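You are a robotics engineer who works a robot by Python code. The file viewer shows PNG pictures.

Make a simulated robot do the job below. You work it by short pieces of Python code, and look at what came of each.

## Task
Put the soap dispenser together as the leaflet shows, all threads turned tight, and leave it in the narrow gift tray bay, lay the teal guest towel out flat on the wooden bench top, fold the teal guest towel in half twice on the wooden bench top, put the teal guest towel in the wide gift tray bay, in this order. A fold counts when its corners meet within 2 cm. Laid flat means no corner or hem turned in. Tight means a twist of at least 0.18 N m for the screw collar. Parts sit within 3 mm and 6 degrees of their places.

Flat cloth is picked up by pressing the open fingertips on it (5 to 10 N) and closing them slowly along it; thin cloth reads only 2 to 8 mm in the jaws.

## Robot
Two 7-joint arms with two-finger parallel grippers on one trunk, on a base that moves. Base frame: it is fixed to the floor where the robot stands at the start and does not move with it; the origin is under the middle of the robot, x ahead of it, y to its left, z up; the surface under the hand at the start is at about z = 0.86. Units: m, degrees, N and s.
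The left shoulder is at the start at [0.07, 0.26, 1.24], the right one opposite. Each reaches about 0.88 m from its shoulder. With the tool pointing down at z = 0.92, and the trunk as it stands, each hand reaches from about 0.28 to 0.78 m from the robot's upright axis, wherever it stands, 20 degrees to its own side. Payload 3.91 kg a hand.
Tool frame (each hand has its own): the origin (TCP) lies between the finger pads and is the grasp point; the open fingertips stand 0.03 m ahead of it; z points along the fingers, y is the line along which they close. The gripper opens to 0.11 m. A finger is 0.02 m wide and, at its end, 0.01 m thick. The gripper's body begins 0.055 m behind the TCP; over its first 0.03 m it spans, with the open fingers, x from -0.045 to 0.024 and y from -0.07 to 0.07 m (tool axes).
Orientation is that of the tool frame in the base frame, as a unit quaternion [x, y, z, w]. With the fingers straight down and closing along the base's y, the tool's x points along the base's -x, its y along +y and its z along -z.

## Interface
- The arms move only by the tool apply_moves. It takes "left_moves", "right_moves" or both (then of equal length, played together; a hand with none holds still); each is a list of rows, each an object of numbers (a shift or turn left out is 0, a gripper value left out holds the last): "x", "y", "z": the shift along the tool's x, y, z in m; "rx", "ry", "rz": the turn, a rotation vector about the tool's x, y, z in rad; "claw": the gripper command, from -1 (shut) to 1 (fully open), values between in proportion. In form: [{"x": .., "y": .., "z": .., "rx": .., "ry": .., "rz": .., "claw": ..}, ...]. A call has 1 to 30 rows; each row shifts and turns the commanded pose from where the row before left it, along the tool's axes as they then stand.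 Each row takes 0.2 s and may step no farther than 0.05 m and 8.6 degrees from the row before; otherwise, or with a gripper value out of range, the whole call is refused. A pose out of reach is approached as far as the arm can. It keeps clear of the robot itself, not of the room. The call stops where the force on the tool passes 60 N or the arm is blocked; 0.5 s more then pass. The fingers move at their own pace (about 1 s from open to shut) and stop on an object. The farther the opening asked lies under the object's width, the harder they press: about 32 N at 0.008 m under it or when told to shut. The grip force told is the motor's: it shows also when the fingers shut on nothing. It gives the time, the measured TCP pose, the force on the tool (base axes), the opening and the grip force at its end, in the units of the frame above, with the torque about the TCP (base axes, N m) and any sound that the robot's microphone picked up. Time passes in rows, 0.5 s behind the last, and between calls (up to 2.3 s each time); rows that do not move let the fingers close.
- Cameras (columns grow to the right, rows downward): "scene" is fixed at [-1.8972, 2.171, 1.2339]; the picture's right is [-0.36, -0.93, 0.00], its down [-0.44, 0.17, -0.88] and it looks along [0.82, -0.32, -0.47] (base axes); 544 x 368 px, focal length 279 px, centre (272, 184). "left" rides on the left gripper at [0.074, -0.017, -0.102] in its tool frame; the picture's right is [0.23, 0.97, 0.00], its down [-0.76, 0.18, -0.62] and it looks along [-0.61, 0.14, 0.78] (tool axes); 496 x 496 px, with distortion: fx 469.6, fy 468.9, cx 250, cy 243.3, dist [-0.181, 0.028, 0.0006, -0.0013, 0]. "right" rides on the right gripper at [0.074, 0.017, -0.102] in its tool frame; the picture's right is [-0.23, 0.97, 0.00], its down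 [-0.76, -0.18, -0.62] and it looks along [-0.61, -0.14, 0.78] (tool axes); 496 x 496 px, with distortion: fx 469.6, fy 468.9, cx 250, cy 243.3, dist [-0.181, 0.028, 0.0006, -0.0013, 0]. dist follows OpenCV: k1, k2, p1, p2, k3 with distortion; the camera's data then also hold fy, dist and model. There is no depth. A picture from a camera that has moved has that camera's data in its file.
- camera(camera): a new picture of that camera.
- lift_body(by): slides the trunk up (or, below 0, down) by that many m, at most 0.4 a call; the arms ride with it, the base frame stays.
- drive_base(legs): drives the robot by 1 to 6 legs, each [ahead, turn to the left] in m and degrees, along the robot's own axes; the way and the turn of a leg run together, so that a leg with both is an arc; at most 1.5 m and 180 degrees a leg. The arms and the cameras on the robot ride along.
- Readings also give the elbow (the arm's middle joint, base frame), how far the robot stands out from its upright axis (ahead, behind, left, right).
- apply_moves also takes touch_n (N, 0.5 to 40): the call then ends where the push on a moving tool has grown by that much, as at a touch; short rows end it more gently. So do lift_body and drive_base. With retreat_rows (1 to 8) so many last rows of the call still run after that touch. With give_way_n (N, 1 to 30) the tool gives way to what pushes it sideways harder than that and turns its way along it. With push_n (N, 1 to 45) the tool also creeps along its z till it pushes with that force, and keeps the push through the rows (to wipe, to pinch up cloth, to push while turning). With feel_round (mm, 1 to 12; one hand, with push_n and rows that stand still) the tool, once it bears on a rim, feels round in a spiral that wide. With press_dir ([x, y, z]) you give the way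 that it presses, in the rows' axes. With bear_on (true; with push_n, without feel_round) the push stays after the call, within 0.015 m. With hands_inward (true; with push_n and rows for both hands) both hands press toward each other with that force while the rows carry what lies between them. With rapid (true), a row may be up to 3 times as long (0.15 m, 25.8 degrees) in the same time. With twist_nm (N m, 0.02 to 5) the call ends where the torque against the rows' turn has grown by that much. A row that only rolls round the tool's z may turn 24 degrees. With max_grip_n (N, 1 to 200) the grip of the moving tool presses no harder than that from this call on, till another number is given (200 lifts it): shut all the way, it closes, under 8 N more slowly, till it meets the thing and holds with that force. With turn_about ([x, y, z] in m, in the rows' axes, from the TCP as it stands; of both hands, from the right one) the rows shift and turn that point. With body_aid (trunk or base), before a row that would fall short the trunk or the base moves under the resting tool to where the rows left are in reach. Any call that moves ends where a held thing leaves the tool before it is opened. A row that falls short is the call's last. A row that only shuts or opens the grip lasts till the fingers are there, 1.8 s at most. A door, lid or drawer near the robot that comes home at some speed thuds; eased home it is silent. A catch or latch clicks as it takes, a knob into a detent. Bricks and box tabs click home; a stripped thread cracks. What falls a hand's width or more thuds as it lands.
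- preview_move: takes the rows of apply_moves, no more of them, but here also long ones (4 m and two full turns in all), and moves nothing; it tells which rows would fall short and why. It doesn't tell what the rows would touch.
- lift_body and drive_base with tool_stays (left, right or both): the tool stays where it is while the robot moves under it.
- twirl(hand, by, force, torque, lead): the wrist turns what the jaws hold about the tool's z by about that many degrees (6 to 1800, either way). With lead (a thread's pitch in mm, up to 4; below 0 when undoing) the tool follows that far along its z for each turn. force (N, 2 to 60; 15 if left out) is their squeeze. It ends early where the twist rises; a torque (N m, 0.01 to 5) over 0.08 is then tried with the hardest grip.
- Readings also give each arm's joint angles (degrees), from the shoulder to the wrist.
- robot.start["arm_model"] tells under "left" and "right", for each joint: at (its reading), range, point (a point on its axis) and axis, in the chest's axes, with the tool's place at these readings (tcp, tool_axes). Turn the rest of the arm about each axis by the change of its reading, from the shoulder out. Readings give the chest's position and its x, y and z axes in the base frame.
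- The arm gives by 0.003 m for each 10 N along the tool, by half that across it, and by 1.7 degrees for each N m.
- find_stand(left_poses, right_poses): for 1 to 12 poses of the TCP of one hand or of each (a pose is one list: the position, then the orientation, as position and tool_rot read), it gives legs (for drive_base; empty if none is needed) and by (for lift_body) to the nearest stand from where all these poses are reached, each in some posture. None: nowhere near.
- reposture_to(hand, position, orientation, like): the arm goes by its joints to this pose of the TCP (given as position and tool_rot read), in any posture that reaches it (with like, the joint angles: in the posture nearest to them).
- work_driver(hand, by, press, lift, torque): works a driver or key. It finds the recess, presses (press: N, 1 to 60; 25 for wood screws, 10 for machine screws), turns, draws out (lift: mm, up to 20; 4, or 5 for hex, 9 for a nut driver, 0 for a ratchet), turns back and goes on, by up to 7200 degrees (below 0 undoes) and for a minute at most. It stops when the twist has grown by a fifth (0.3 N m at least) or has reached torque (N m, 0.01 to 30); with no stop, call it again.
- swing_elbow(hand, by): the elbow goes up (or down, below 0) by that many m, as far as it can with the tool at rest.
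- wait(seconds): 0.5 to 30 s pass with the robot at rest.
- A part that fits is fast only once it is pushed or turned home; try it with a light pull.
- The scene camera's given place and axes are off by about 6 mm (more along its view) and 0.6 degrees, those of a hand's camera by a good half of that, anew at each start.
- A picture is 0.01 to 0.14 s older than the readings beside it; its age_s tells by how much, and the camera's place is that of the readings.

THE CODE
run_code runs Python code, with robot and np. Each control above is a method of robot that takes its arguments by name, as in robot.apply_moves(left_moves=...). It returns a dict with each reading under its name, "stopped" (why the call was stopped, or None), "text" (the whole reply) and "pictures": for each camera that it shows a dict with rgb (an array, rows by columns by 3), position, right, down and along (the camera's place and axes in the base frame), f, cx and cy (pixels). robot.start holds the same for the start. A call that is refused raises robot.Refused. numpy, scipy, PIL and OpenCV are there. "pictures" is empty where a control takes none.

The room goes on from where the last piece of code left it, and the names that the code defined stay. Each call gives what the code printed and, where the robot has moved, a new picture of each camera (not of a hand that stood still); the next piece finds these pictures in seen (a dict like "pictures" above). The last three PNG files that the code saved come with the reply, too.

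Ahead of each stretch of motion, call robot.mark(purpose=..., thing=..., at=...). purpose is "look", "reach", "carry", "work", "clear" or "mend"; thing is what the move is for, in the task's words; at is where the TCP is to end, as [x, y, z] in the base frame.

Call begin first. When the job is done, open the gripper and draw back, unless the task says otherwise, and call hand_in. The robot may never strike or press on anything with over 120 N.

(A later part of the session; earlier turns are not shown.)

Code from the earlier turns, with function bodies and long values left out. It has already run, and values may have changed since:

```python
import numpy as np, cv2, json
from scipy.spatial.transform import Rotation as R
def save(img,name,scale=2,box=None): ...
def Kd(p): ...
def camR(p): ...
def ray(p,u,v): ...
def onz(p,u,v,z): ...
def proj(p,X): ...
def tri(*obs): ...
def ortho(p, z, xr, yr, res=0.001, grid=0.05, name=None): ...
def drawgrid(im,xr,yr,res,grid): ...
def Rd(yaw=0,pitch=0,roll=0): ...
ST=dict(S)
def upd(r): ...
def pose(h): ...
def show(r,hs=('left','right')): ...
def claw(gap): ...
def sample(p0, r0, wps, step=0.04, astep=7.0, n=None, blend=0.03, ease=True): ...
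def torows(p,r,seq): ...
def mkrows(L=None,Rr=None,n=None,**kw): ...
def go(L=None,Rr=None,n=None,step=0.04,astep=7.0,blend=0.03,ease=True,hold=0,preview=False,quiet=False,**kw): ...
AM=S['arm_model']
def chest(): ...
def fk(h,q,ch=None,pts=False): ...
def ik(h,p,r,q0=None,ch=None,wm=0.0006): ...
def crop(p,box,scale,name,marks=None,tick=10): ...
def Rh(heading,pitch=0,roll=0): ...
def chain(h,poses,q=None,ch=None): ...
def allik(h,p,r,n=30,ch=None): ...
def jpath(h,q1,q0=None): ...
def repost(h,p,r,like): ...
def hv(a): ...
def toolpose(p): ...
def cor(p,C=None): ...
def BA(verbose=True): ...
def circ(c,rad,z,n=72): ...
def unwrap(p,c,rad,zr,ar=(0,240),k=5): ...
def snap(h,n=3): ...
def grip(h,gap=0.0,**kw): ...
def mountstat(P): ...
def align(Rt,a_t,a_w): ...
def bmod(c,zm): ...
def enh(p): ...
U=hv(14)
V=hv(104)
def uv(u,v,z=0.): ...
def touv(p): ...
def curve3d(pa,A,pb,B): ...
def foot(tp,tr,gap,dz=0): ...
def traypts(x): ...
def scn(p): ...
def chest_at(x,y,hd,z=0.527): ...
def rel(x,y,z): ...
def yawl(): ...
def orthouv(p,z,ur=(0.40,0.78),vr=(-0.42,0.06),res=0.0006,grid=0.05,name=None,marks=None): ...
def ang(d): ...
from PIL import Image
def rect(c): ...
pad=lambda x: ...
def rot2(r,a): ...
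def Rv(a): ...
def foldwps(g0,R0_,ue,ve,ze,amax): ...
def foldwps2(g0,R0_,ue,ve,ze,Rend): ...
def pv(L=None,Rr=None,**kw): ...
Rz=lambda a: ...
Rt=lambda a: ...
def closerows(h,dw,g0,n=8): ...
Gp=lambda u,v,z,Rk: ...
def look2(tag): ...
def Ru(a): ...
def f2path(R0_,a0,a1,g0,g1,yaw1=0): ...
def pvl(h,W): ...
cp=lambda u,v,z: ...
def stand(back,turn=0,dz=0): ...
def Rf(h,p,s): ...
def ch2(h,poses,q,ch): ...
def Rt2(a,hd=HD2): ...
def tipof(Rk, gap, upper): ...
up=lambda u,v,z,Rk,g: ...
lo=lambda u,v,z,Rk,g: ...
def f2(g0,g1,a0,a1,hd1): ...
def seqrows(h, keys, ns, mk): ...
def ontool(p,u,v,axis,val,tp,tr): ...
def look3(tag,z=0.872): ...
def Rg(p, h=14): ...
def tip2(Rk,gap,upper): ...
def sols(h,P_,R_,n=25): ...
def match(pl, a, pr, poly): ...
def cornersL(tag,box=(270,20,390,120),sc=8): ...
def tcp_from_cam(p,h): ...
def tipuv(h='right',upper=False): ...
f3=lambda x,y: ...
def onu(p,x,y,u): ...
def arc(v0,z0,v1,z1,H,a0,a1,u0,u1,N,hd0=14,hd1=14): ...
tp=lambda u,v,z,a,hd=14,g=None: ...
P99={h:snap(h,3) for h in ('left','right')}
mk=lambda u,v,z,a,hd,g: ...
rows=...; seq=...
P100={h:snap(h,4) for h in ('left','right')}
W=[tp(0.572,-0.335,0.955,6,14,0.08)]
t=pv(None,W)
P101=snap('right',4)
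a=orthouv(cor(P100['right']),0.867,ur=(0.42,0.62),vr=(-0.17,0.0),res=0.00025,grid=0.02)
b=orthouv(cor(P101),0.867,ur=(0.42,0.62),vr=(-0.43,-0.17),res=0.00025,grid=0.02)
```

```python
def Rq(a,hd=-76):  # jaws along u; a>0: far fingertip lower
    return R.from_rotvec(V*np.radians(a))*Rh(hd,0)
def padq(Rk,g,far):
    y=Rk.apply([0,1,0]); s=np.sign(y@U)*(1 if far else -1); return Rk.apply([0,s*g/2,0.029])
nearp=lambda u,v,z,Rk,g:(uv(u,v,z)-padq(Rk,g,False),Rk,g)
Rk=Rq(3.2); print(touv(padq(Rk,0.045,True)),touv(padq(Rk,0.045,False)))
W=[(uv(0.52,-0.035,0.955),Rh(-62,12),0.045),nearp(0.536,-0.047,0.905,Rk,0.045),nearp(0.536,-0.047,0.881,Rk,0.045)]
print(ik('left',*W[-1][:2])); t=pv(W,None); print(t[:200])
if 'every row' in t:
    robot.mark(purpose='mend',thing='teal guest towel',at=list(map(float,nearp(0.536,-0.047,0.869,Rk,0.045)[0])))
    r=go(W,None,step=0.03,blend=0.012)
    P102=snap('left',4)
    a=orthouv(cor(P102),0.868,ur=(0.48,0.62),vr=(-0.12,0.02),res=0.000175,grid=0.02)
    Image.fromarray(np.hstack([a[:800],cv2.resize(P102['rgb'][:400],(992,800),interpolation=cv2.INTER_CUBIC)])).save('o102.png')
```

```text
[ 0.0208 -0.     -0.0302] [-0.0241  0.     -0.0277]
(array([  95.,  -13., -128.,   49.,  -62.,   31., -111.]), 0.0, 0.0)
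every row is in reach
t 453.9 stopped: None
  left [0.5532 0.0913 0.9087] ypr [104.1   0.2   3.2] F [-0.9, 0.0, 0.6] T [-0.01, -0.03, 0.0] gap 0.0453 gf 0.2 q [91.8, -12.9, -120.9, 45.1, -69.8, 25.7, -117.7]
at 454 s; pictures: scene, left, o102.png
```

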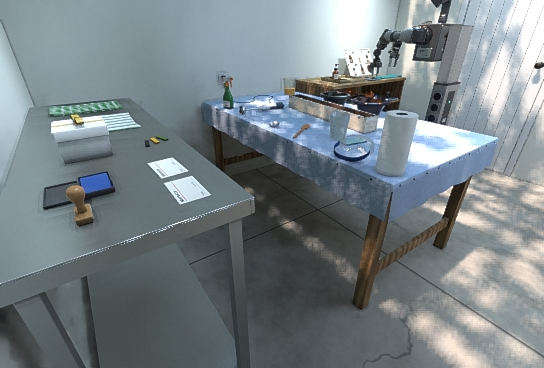

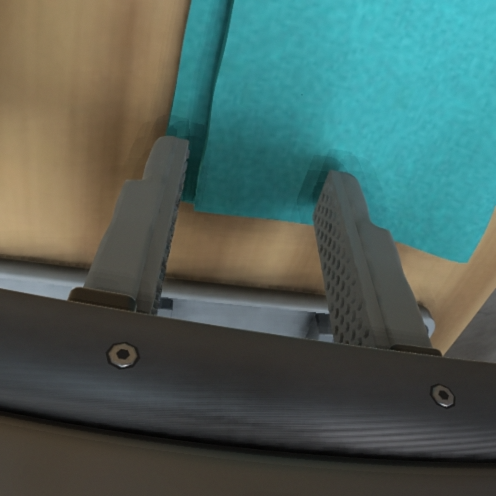

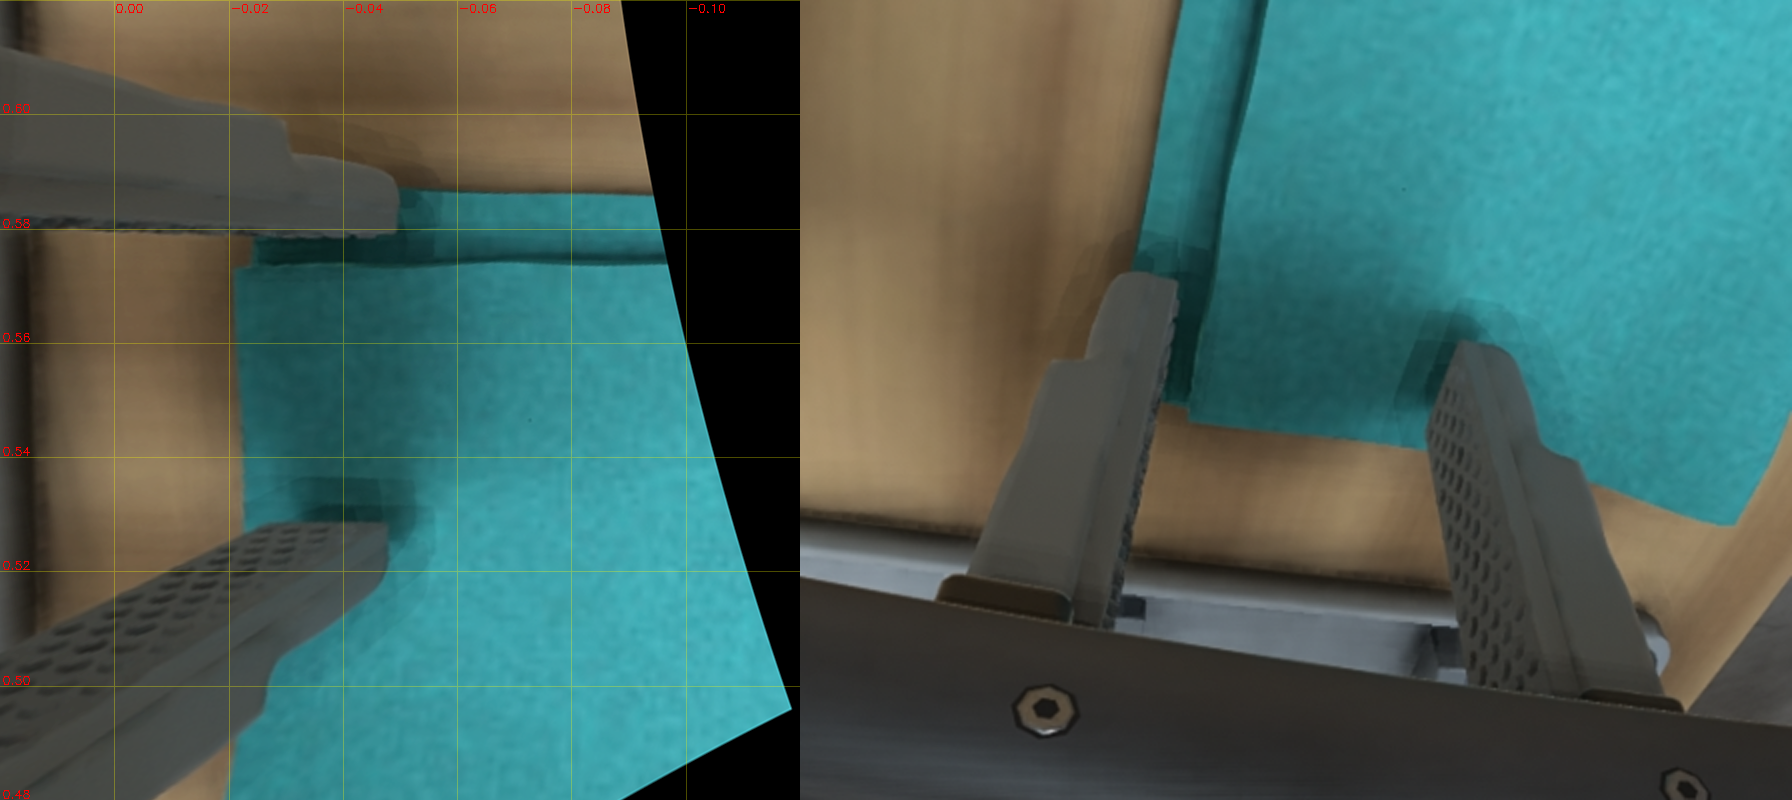

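```python
def padpos(h,far):
    p,rr=pose(h); return touv(p+padq(rr,ST[h+'_finger_gap'],far))
r=go([nearp(0.536,-0.047,0.865,Rk,0.045)],None,n=7,ease=False,touch_n=1.8)
n0=padpos('left',False); print(n0,padpos('left',True))
if r['stopped']:
    mk=lambda g: nearp(n0[0],n0[1],n0[2],Rk,g)
    rows,seq=seqrows('left',[(0.045,),(0.025,)],[5],mk)
    r=upd(robot.apply_moves(left_moves=rows,max_grip_n=15)); show(r,['left']); print(padpos('left',False),padpos('left',True))
P103=snap('left',4)
Image.fromarray(cv2.resize(enh(P103)['rgb'][:340],(1488,1020),interpolation=cv2.INTER_CUBIC)).save('c103.png')
```

```text
t 455.9 stopped: stopped in row 7 (left hand): the force on the tool changed by as much as was asked; the commanded pose now lies on the row's line, as far along as the tool got
  left [0.5561 0.0879 0.8967] ypr [104.2   0.2   3.2] F [1.3, -0.4, 1.0] T [0.02, 0.0, 0.01] gap 0.0453 gf 0.0 q [90.2, -14.7, -123.0, 41.4, -68.7, 27.1, -118.6]
[ 0.5366 -0.0492  0.869 ] [ 0.5818 -0.049   0.8665]
t 457.3 stopped: None
  left [0.5466 0.0858 0.8978] ypr [103.7  -0.4   3.1] F [0.5, -1.1, 1.0] T [-0.04, 0.03, 0.01] gap 0.0248 gf 0.5 q [90.8, -11.7, -119.4, 48.2, -68.6, 22.7, -116.0]
[ 0.5372 -0.0491  0.8695] [ 0.562  -0.0492  0.8682]
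at 457 s; pictures: scene, left, c103.png
```

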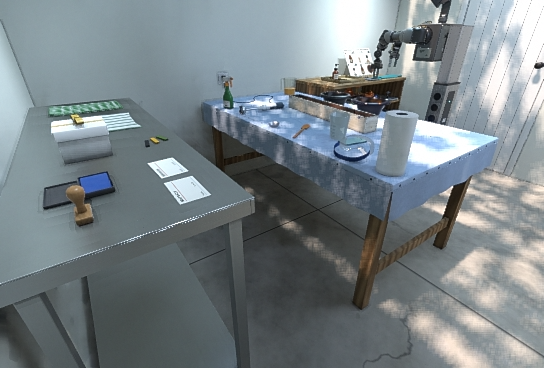

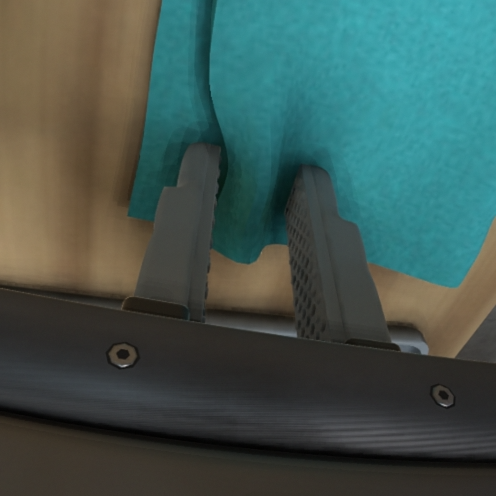

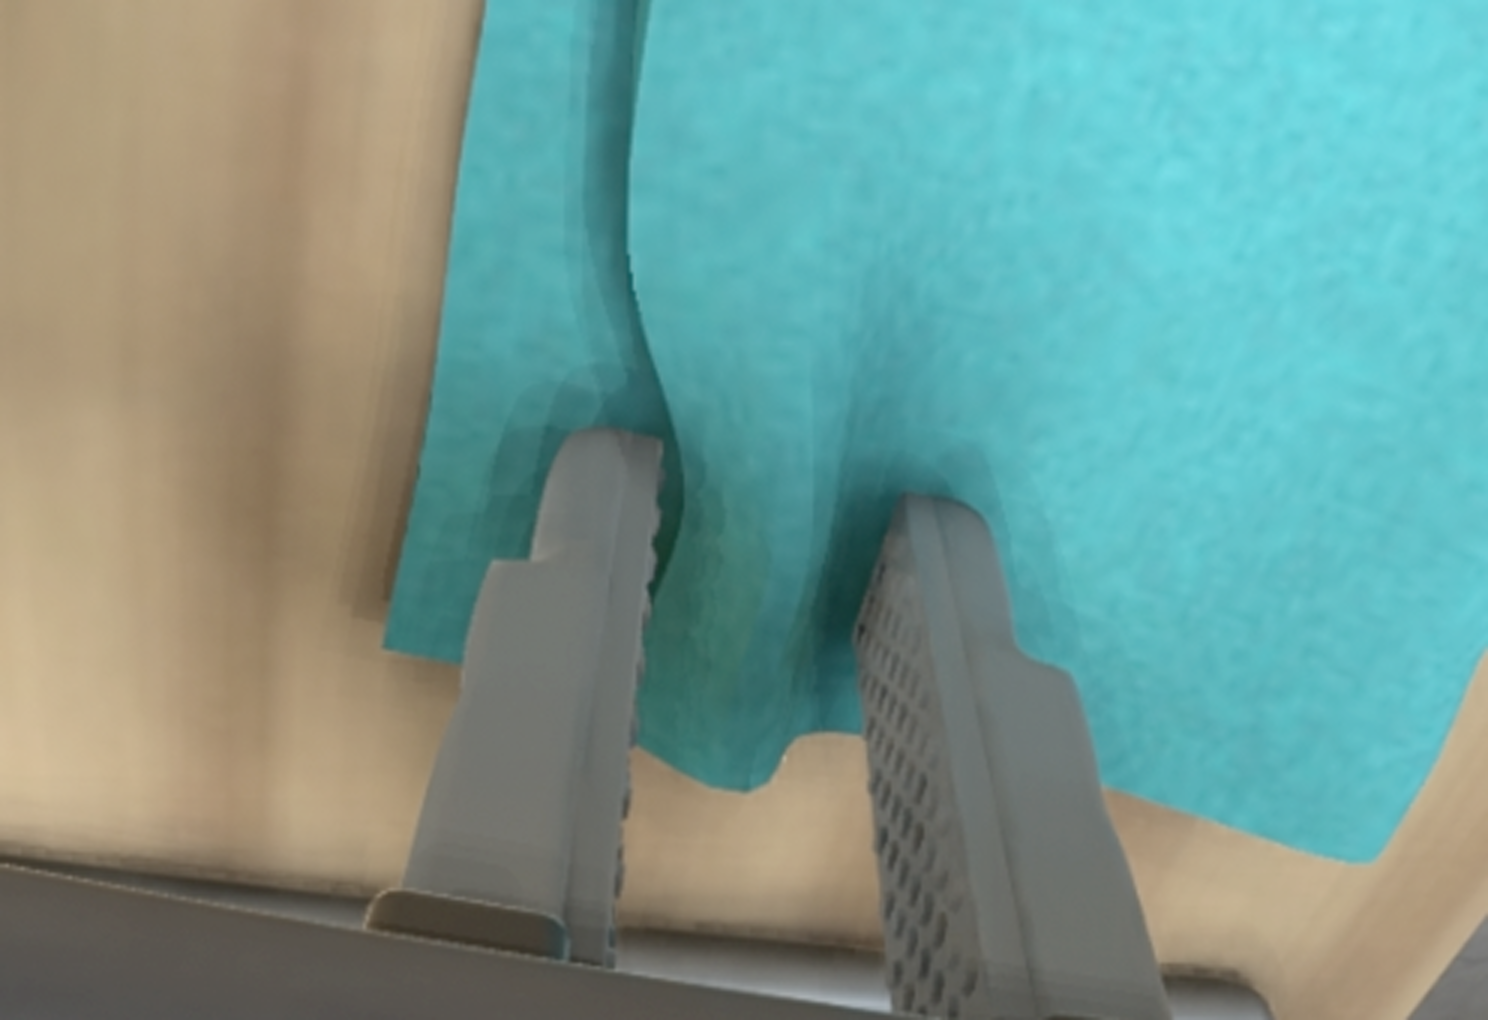

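```python
mk=lambda u,v,z,g: nearp(u,v,z,Rk,g)
u0,v0,z0=0.537,-0.049,0.869
rows,seq=seqrows('left',[(u0,v0,z0,0.025),(u0,v0,z0,0.005)],[4],mk)
r=upd(robot.apply_moves(left_moves=rows+[dict(claw=-1.0)],max_grip_n=15)); show(r,['left']); print(padpos('left',False))
g=r['left_finger_gap']
if g>0.002:
    W=[nearp(u0+0.003,v0,z0+0.02,Rk,g)[:2],nearp(u0+0.010,v0+0.001,z0+0.036,Rk,g)[:2],nearp(u0+0.018,v0+0.002,z0+0.011,Rk,g)[:2]]
    robot.mark(purpose='mend',thing='teal guest towel',at=list(map(float,W[-1][0])))
    r=go(W,None,step=0.012,blend=0.008); print(padpos('left',False))
P104=snap('left',4)
a=orthouv(cor(P104),0.866,ur=(0.48,0.62),vr=(-0.12,0.02),res=0.000175,grid=0.02)
Image.fromarray(np.hstack([a[:800],cv2.resize(P104['rgb'][:400],(992,800),interpolation=cv2.INTER_CUBIC)])).save('o104.png')
```

```text
t 458.8 stopped: None
  left [0.5381 0.0843 0.8985] ypr [104.2   0.2   3.2] F [0.7, -0.1, 1.8] T [-0.01, 0.06, 0.0] gap 0.0046 gf 30.3 q [91.1, -10.7, -117.9, 51.8, -69.3, 20.7, -113.6]
[ 0.5386 -0.0483  0.8697]
t 460.6 stopped: None
  left [0.5508 0.0882 0.9085] ypr [103.6   0.    2.8] F [0.4, -1.0, -0.3] T [0.03, 0.03, 0.02] gap 0.005 gf 16.9 q [91.9, -12.2, -120.1, 47.0, -69.3, 24.3, -116.9]
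[ 0.5519 -0.0476  0.8797]
at 461 s; pictures: scene, left, o104.png
```

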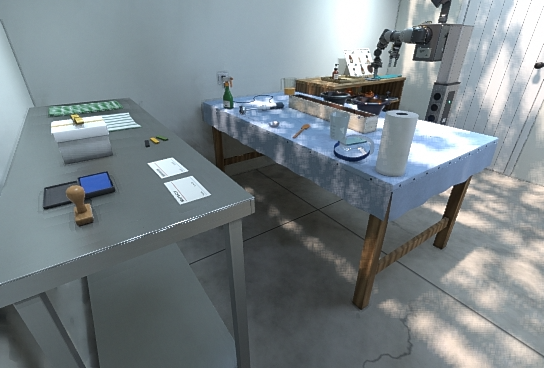

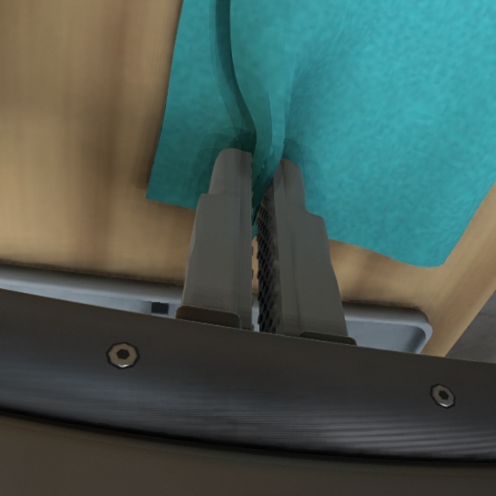

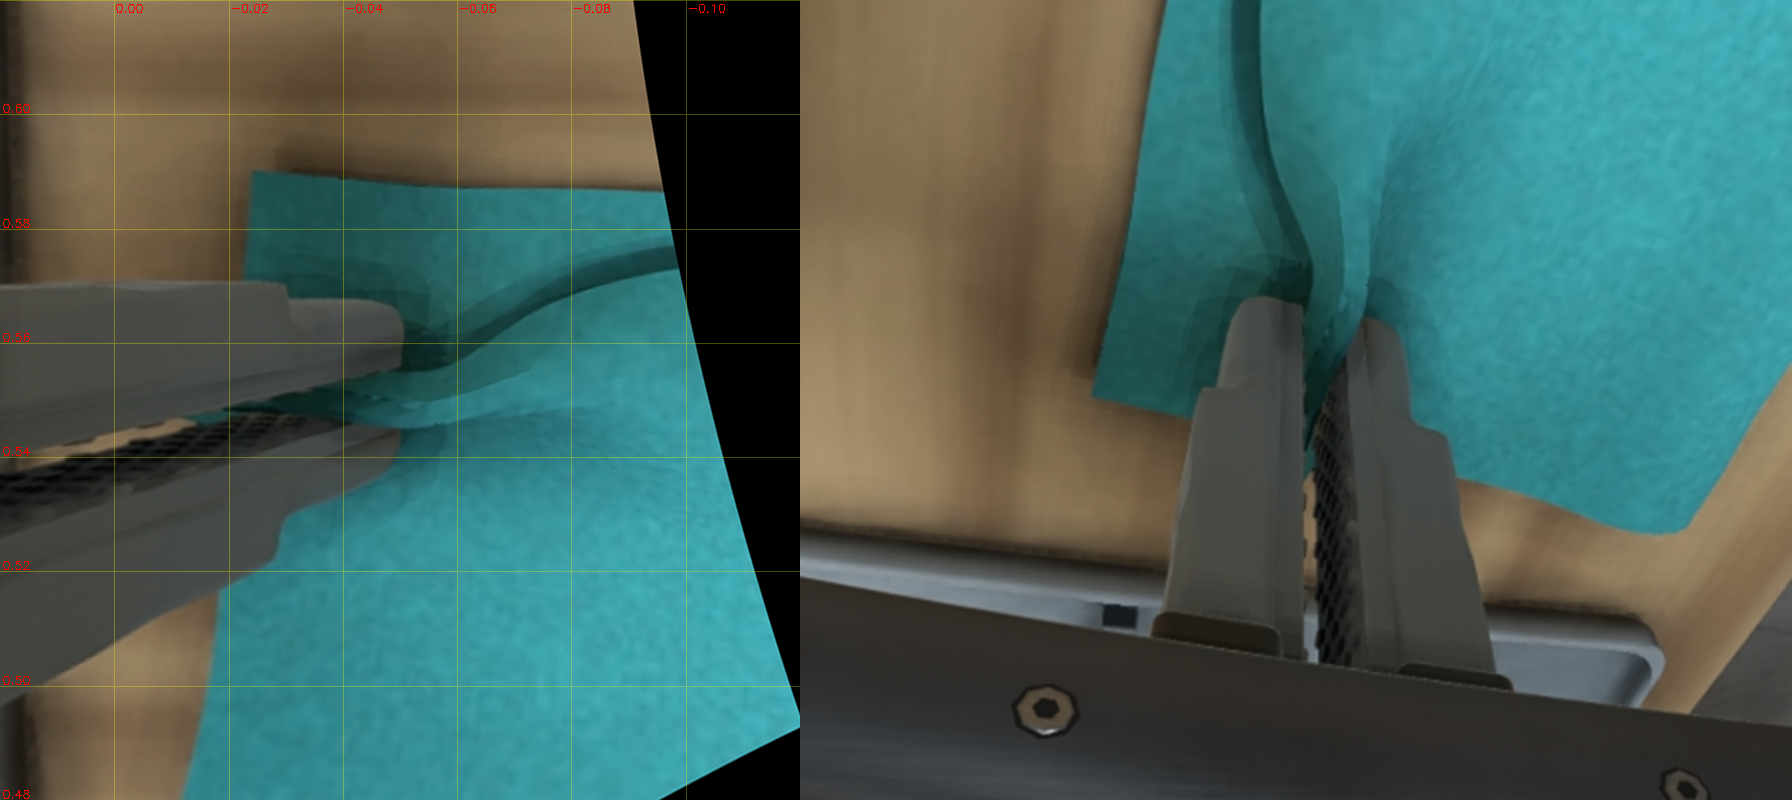

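```python
rows,seq=seqrows('left',[(0.552,-0.047,0.880,0.005),(0.560,-0.046,0.878,0.005),(0.560,-0.046,0.880,0.06),(0.545,-0.046,0.925,0.07)],[2,4,3],mk)
for k in range(2): rows[k]['claw']=-1.0
robot.mark(purpose='clear',thing='teal guest towel',at=list(map(float,seq[-1][0])))
r=upd(robot.apply_moves(left_moves=rows)); show(r,['left']); print(padpos('left',False))
P105=snap('left',4)
a=orthouv(cor(P105),0.867,ur=(0.44,0.62),vr=(-0.14,0.02),res=0.000225,grid=0.02)
Image.fromarray(np.hstack([a[:800],cv2.resize(P105['rgb'][:400],(992,800),interpolation=cv2.INTER_CUBIC)])).save('o105.png')
```

```text
t 462.9 stopped: None
  left [0.5758 0.0966 0.9502] ypr [104.2  -0.2   3.5] F [-1.0, 0.0, 0.3] T [0.0, 0.01, -0.05] gap 0.0694 gf 0.1 q [96.9, -16.9, -132.2, 39.4, -65.6, 40.6, -117.3]
[ 0.5457 -0.0458  0.9233]
at 463 s; pictures: scene, left, o105.png
```

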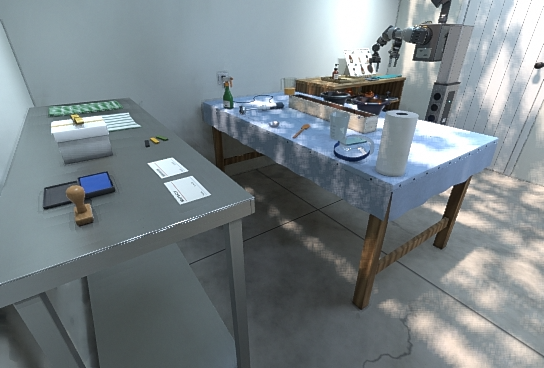

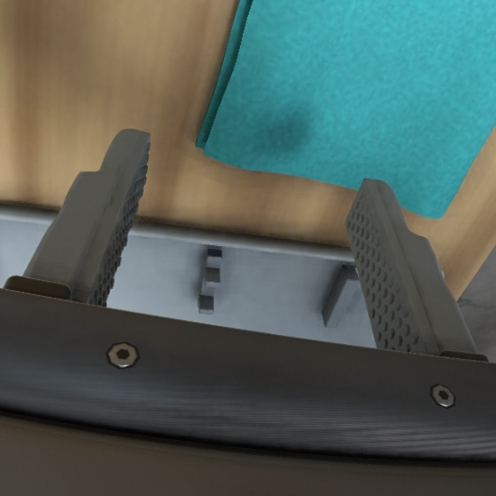

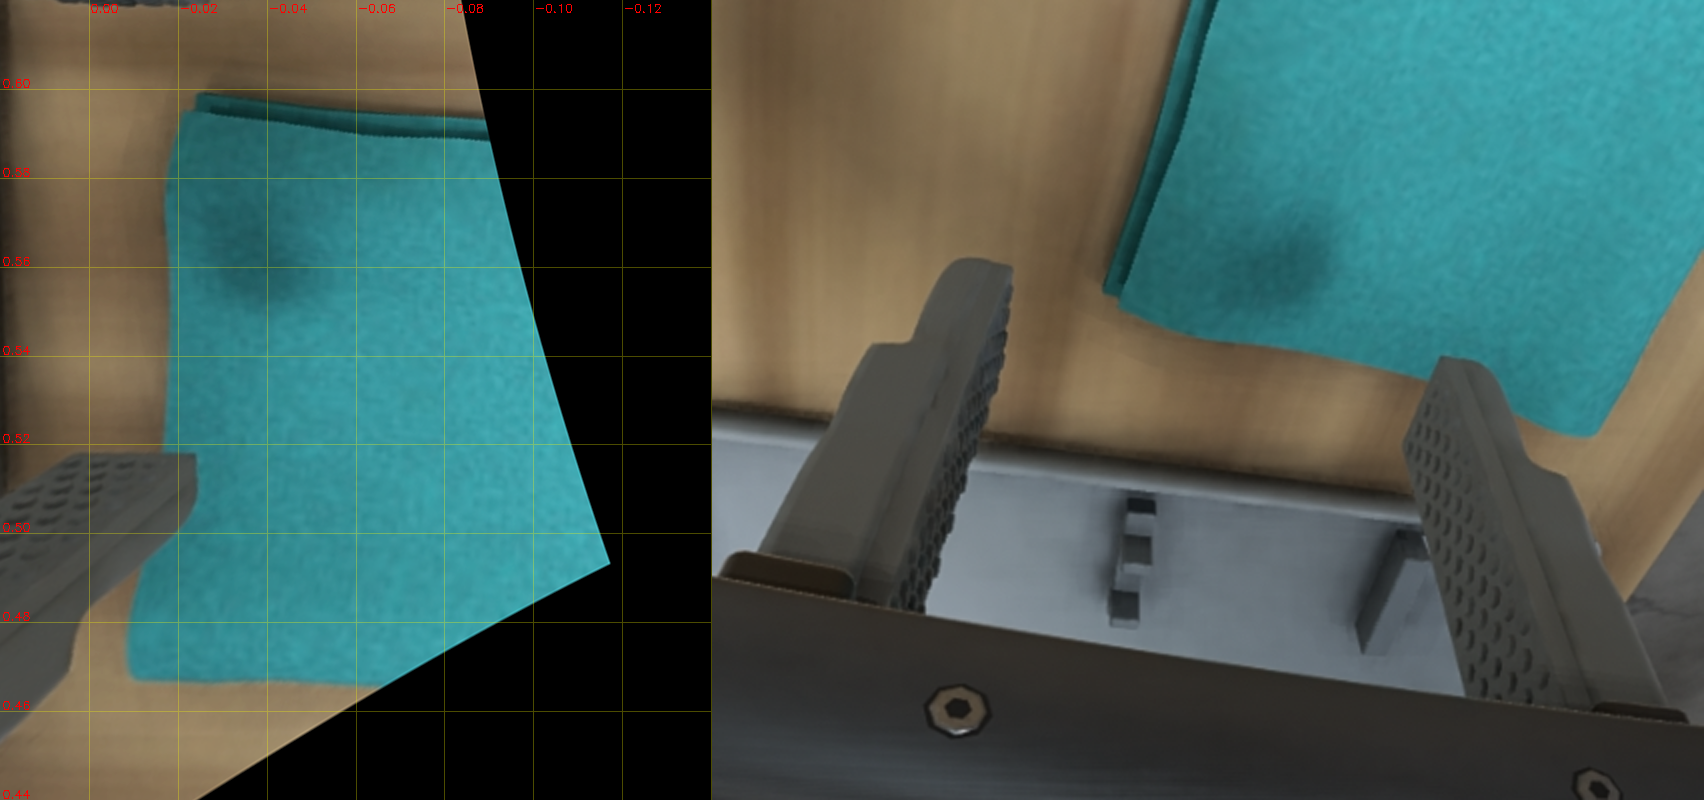

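```python
def Rc(a,hd=14):  # jaws in the vertical plane along heading hd, fingers tilted forward by a, camera on the right
    return Rg(a,hd)
ql=ST['left_joint angles']
for a in (25,35,45):
    Rk_=Rc(a); print('tilt',a, touv(Rk_.apply([0,0,1])), touv(Rk_.apply([1,0,0])))
    for nm,P_,hd in [('park',uv(0.40,0.06,0.98),14),('grip',uv(0.395,-0.105,0.87),14),('grip2',uv(0.42,-0.105,0.90),14),('high',uv(0.50,-0.105,1.10),14),('bayhigh',uv(0.66,0.30,1.09),9),('bay',uv(0.55,0.32,0.915),9)]:
        print('   ',nm,ik('left',P_,Rc(a,hd),ql))
print(AM['left']['range'])
```

```text
tilt 25 [ 0.4226 -0.     -0.9063] [ 0. -1.  0.]
    park (array([ 113.,    3., -124.,  132.,  -64.,  -23.,  -55.]), 0.0, 0.0)
    grip (array([  92.,  -18., -120.,   99.,  -72.,  -25.,  -60.]), 0.0, 0.0)
    grip2 (array([  96.,  -16., -118.,   98.,  -70.,  -21.,  -64.]), 0.0, 0.0)
    high (array([ 122.,  -11., -114.,   91.,  -65.,    7.,  -77.]), 0.0, 0.0)
    bayhigh (array([ 113.,   36., -118.,   76.,  -60.,    7., -141.]), 0.0, 0.0)
    bay (array([  93.,   52., -113.,  100.,  -51.,  -19., -139.]), 0.0, 0.0)
tilt 35 [ 0.5736 -0.     -0.8192] [-0. -1.  0.]
    park (array([ 115.,   -7., -131.,  136.,  -68.,  -35.,  -39.]), 0.0, 0.0)
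    grip (array([  90.,  -23., -123.,  100.,  -79.,  -34.,  -50.]), 0.0, 0.0)
    grip2 (array([  96.,  -21., -122.,  100.,  -75.,  -30.,  -54.]), 0.0, 0.0)
    high (array([ 123.,  -13., -115.,   97.,  -67.,   -5.,  -70.]), 0.0, 0.0)
    bayhigh (array([ 109.,   43., -111.,   86.,  -56.,   -8., -141.]), 0.0, 0.0)
    bay (array([  88.,   57., -111.,  106.,  -41.,  -30., -145.]), 0.0, 0.0)
tilt 45 [ 0.7071 -0.     -0.7071] [-0. -1.  0.]
    park (array([ 114.,  -22., -140.,  139.,  -77.,  -43.,  -15.]), 0.0, 0.0)
    grip (array([  87.,  -23., -125.,  101.,  -84.,  -44.,  -45.]), 0.0081, 4.3)
    grip2 (array([  92.,  -23., -123.,  101.,  -84.,  -40.,  -46.]), 0.0038, 2.0)
    high (array([ 124.,  -16., -117.,  102.,  -70.,  -15.,  -62.]), 0.0, 0.0)
    bayhigh (array([ 104.,   48., -105.,   94.,  -50.,  -20., -143.]), 0.0, 0.0)
    bay (array([  88.,   59., -118.,  110.,  -22.,  -38., -153.]), 0.0, 0.0)
[[-66.0, 170.0], [-23.0, 147.0], [-147.0, 147.0], [2.0, 144.0], [-84.0, 84.0], [-115.0, 115.0], [-172.0, 172.0]]
at 463 s; pictures: none, as the robot has not moved
```

```python
R45=Rt2(45,14)
WL=[(uv(0.40,0.08,0.985),Rc(25),0.07)]
WR=[up(0.535,-0.345,0.925,Rt2(38,14),0.095),up(0.53,-0.343,0.880,R45,0.095)]
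t=pv(WL,WR,step=0.025); print(t[:200])
if 'every row' in t:
    robot.mark(purpose='reach',thing='teal guest towel',at=list(map(float,up(0.53,-0.343,0.869,R45,0.095)[0])))
    r=go(WL,WR,step=0.025,blend=0.015)
    print(tipuv('right',True),tipuv('right',False))
    r=go(None,[up(0.53,-0.343,0.864,R45,0.095)],n=6,ease=False,touch_n=2.0)
    t0=tipuv('right',True); print(t0)
    if r['stopped'] and abs(t0[2]-0.869)<0.006:
        W=[up(t0[0],t0[1]-0.041,t0[2],R45,0.095)]
        robot.mark(purpose='work',thing='teal guest towel',at=list(map(float,W[-1][0])))
        r=go(None,W,n=6,push_n=2.5,press_dir=[float(x) for x in R45.inv().apply([0,0,-1])]); print(tipuv('right',True))
P106=snap('right',4)
Image.fromarray(cv2.resize(enh(P106)['rgb'][:400],(1240,1000),interpolation=cv2.INTER_CUBIC)).save('c106.png')
```

```text
every row is in reach
t 466.0 stopped: None
  left [0.3692 0.1749 0.9882] ypr [103.8  -0.2 -24.8] F [0.6, 0.1, 0.6] T [-0.01, -0.01, 0.01] gap 0.0694 gf 0.1 q [109.6, 9.9, -118.4, 134.1, -71.9, -23.8, -57.6]
  right [ 0.6124 -0.2566  0.8688] ypr [-166.2    0.   -44.9] F [0.5, 0.0, -0.6] T [0.0, -0.01, 0.01] gap 0.0952 gf 0.0 q [80.6, 45.3, -113.3, 62.7, -38.8, 48.4, -59.4]
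[ 0.5323 -0.3429  0.8818] [ 0.5321 -0.4104  0.8147]
t 467.9 stopped: stopped in row 6 (right hand): the force on the tool changed by as much as was asked; the commanded pose now lies on the row's line, as far along as the tool got
  right [ 0.6112 -0.2554  0.8552] ypr [-1.657e+02 -1.000e-01 -4.500e+01] F [-0.4, 0.4, 1.7] T [0.08, 0.05, 0.0] gap 0.0951 gf 0.6 q [79.1, 44.3, -113.8, 60.6, -37.9, 49.4, -60.4]
[ 0.531  -0.3415  0.8683]
t 469.6 stopped: None
  right [ 0.6192 -0.2964  0.8538] ypr [-166.2   -0.   -45.3] F [0.0, 1.8, 2.0] T [0.11, 0.05, -0.08] gap 0.0952 gf 1.0 q [79.4, 44.4, -117.6, 53.9, -37.7, 56.1, -63.9]
[ 0.5293 -0.3833  0.8672]
at 470 s; pictures: scene, right, left, c106.png
```

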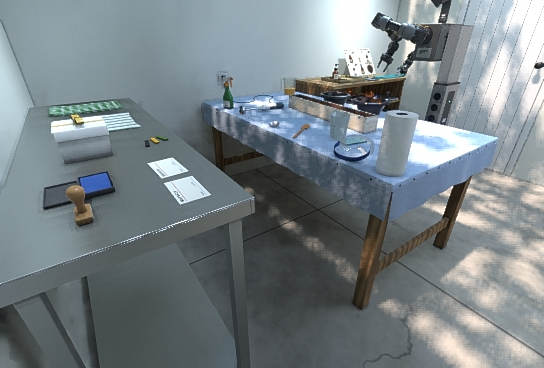

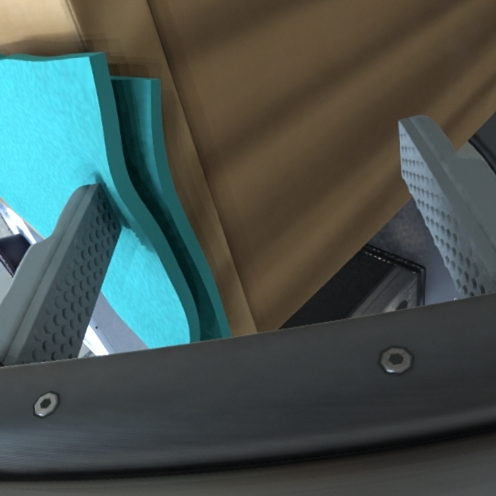

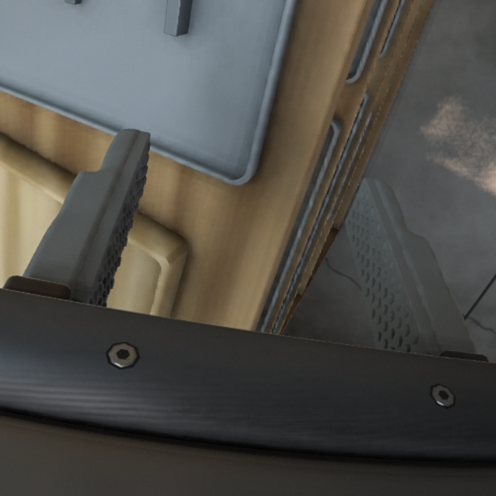

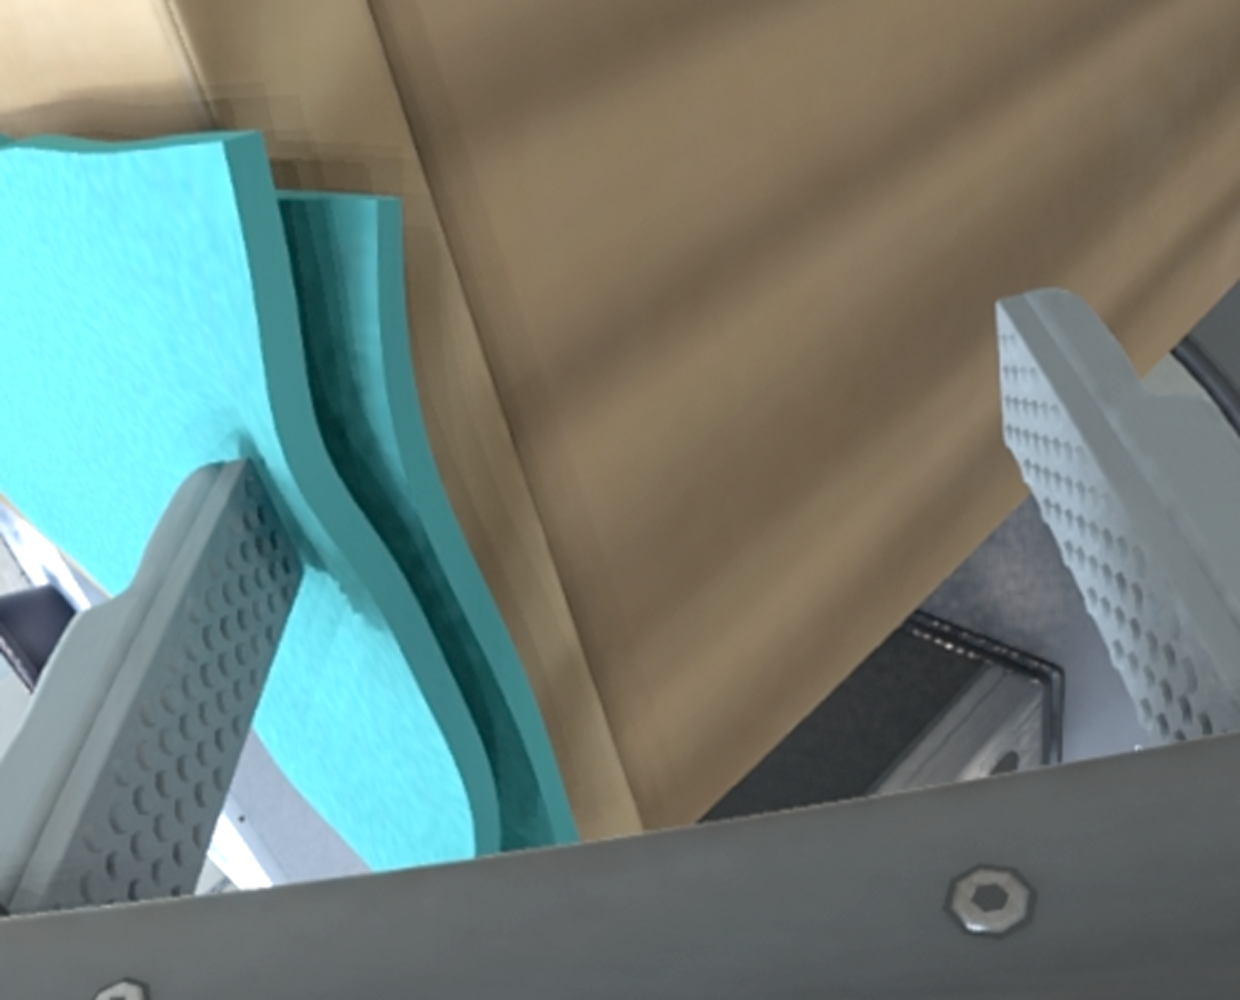

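```python
R58=Rt2(58,14)
pu=tipuv('right',True); pl_=tipuv('right',False); print(pu,pl_)
mk=lambda u,v,z,a,g: lo(u,v,z,Rt2(a,14),g)
rows,seq=seqrows('right',[(pl_[0],pl_[1],pl_[2],45,0.095),(0.53,-0.440,0.815,48,0.09),(0.53,-0.401,0.842,58,0.055)],[2,4],mk)
for s in seq: print(touv(s[0]+tipof(s[1],s[2],True)),touv(s[0]+tipof(s[1],s[2],False)))
t=robot.preview_move(right_moves=rows)['text']; print(t[:100])
if 'every row' in t:
    robot.mark(purpose='reach',thing='teal guest towel',at=list(map(float,lo(0.53,-0.399,0.864,R58,0.006)[0])))
    r=upd(robot.apply_moves(right_moves=rows)); show(r,['right']); print(tipuv())
P107=snap('right',4)
Image.fromarray(cv2.resize(enh(P107)['rgb'][:400],(1240,1000),interpolation=cv2.INTER_CUBIC)).save('c107.png')
```

```text
[ 0.5293 -0.3833  0.8672] [ 0.5291 -0.4503  0.7996]
[ 0.5296 -0.3815  0.8744] [ 0.5296 -0.4452  0.8073]
[ 0.53   -0.3798  0.8819] [ 0.53  -0.44   0.815]
[ 0.53   -0.3786  0.8844] [ 0.53   -0.4303  0.8218]
[ 0.53   -0.3769  0.8864] [ 0.53   -0.4205  0.8285]
[ 0.53   -0.3746  0.8878] [ 0.53   -0.4108  0.8352]
[ 0.53   -0.3719  0.8886] [ 0.53  -0.401  0.842]
every row is in reach
t 471.3 stopped: None
  right [ 0.6138 -0.2707  0.8789] ypr [-165.7   -0.   -57.7] F [0.1, -0.2, -0.5] T [0.01, -0.01, 0.01] gap 0.0565 gf 0.1 q [76.1, 45.1, -111.3, 53.0, -35.1, 65.3, -62.2]
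[ 0.53   -0.4017  0.8395]
at 471 s; pictures: scene, right, c107.png
```

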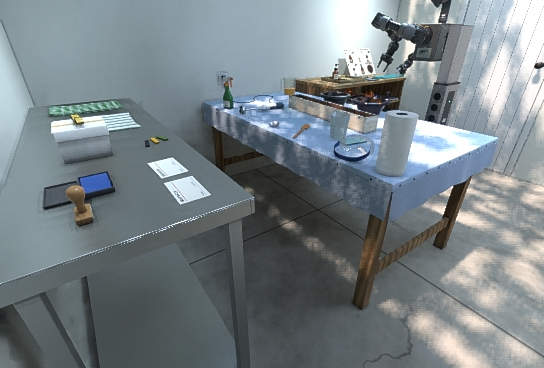

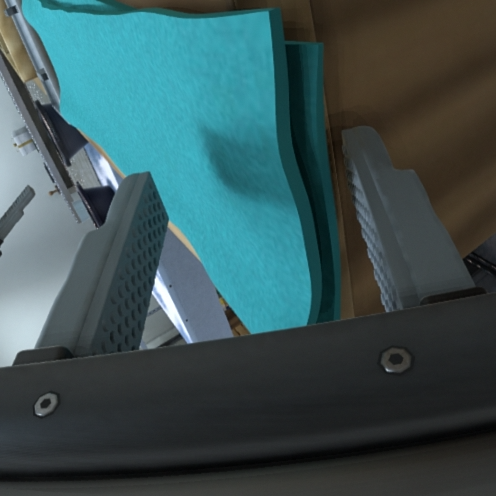

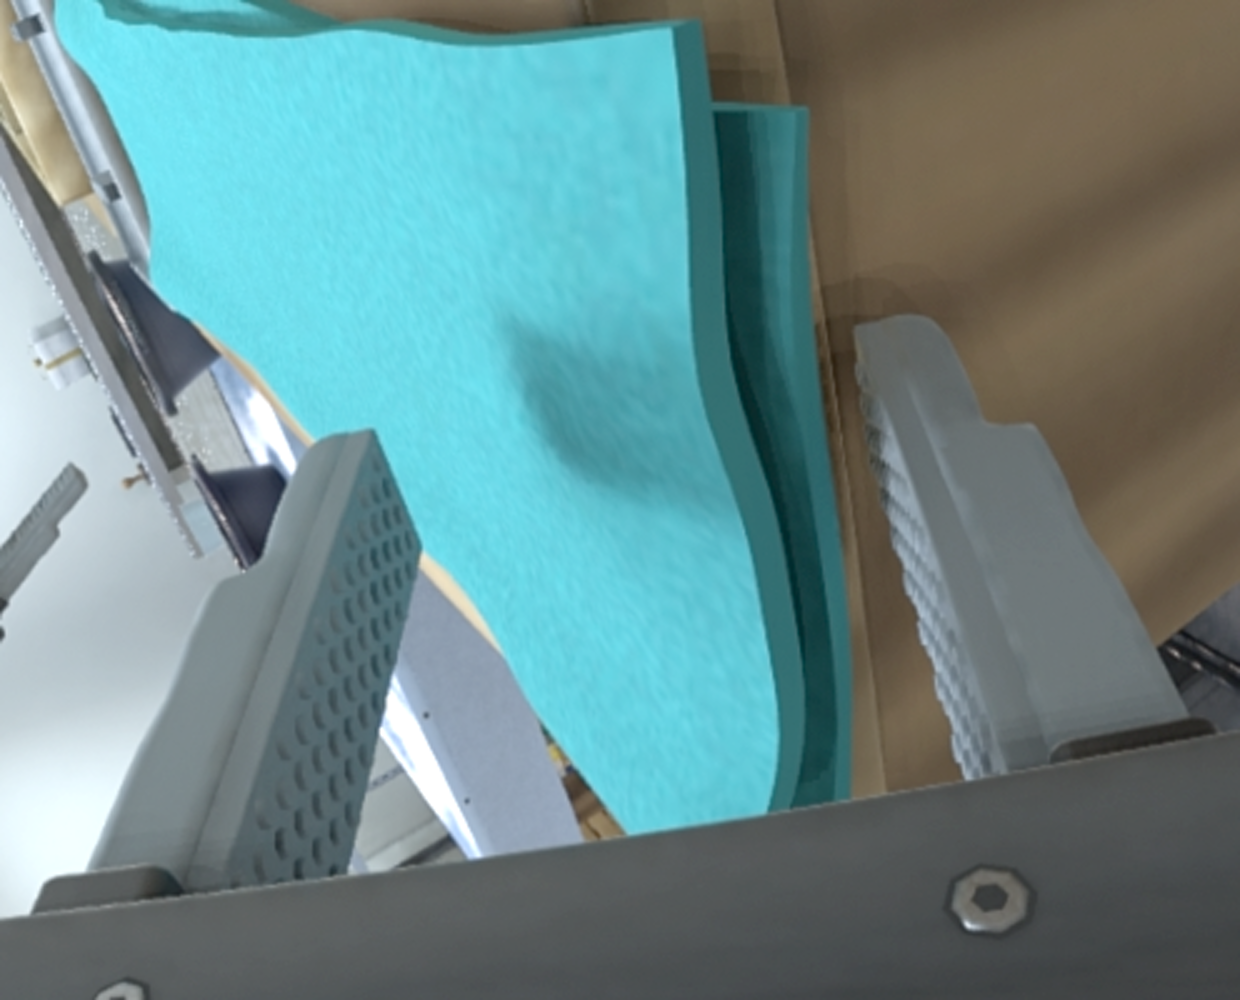

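```python
f25=lambda x,y:((x+.5)/2.5-.5,(y+.5)/2.5-.5)
p6,p7=cor(P106),cor(P107)
def onv(p,x,y,v):
    r_=ray(p,x,y); o=np.array(p['position']); return touv(o+r_*(v-o@V)/(r_@V))
for nm,a,b in [('A',(224,140),(675,28)),('D',(378,200),(797,110))]:
    X,e=tri((p6,*f25(*a)),(p7,*f25(*b))); print(nm,touv(X),e,[onv(p7,*f25(*b),v) for v in (-0.415,-0.419)],[onv(p6,*f25(*a),v) for v in (-0.415,-0.419)])
print(touv(p6['position']),touv(p7['position']))
orthouv(p7,0.868,ur=(0.42,0.64),vr=(-0.44,0.0),res=0.0003,grid=0.02,name='o107.png');
```

```text
A [ 0.589  -0.4435  0.8801] [0.001, 0.001] [array([ 0.5833, -0.415 ,  0.8623]), array([ 0.5842, -0.419 ,  0.8648])] [array([ 0.5826, -0.415 ,  0.8683]), array([ 0.5833, -0.419 ,  0.87  ])]
D [ 0.5774 -0.4329  0.8646] [0.0013, 0.0013] [array([ 0.5722, -0.415 ,  0.851 ]), array([ 0.5737, -0.419 ,  0.854 ])] [array([ 0.5707, -0.415 ,  0.8551]), array([ 0.5719, -0.419 ,  0.8573])]
[ 0.603  -0.5219  0.9132] [ 0.6048 -0.5048  0.9178]
at 471 s; pictures: o107.png
```

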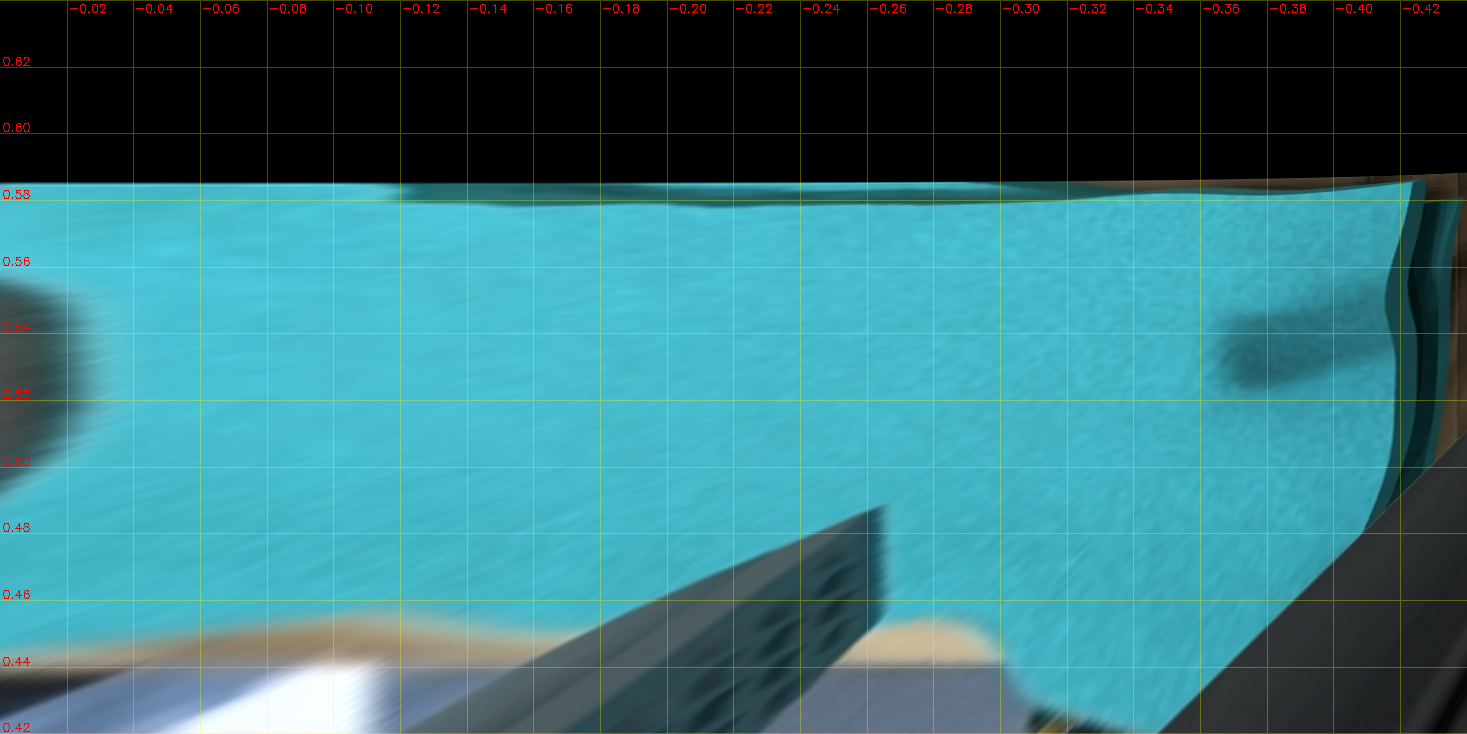

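```python
rows,seq=seqrows('right',[(0.53,-0.401,0.841,58,0.055),(0.53,-0.399,0.863,58,0.03),(0.53,-0.399,0.864,58,0.005)],[3,3],mk)
r=upd(robot.apply_moves(right_moves=rows+[dict(claw=-1.0)],max_grip_n=15)); show(r,['right']); print(tipuv())
P108=snap('right',3)
p,rr=pose('right'); t0=touv(p+rr.apply([0,0,0.029])); print(t0)
seq=arc(t0[1],t0[2],-0.100,0.894,0.105,58,-16,t0[0],0.546,18)
rows=torows(p,rr,seq); t=robot.preview_move(right_moves=rows)['text']; print(t[:200])
Image.fromarray(cv2.resize(enh(P108)['rgb'][:400],(1240,1000),interpolation=cv2.INTER_CUBIC)).save('c108.png')
```

```text
t 474.5 stopped: None
  right [ 0.6136 -0.2817  0.8824] ypr [-1.663e+02  1.000e-01 -5.800e+01] F [1.2, 0.5, 1.4] T [0.03, 0.04, -0.04] gap 0.005 gf 29.0 q [76.6, 45.5, -112.5, 51.6, -35.0, 67.3, -62.5]
[ 0.5273 -0.3985  0.8649]
[ 0.5273 -0.3972  0.867 ]
every row is in reach
at 474 s; pictures: scene, right, c108.png
```

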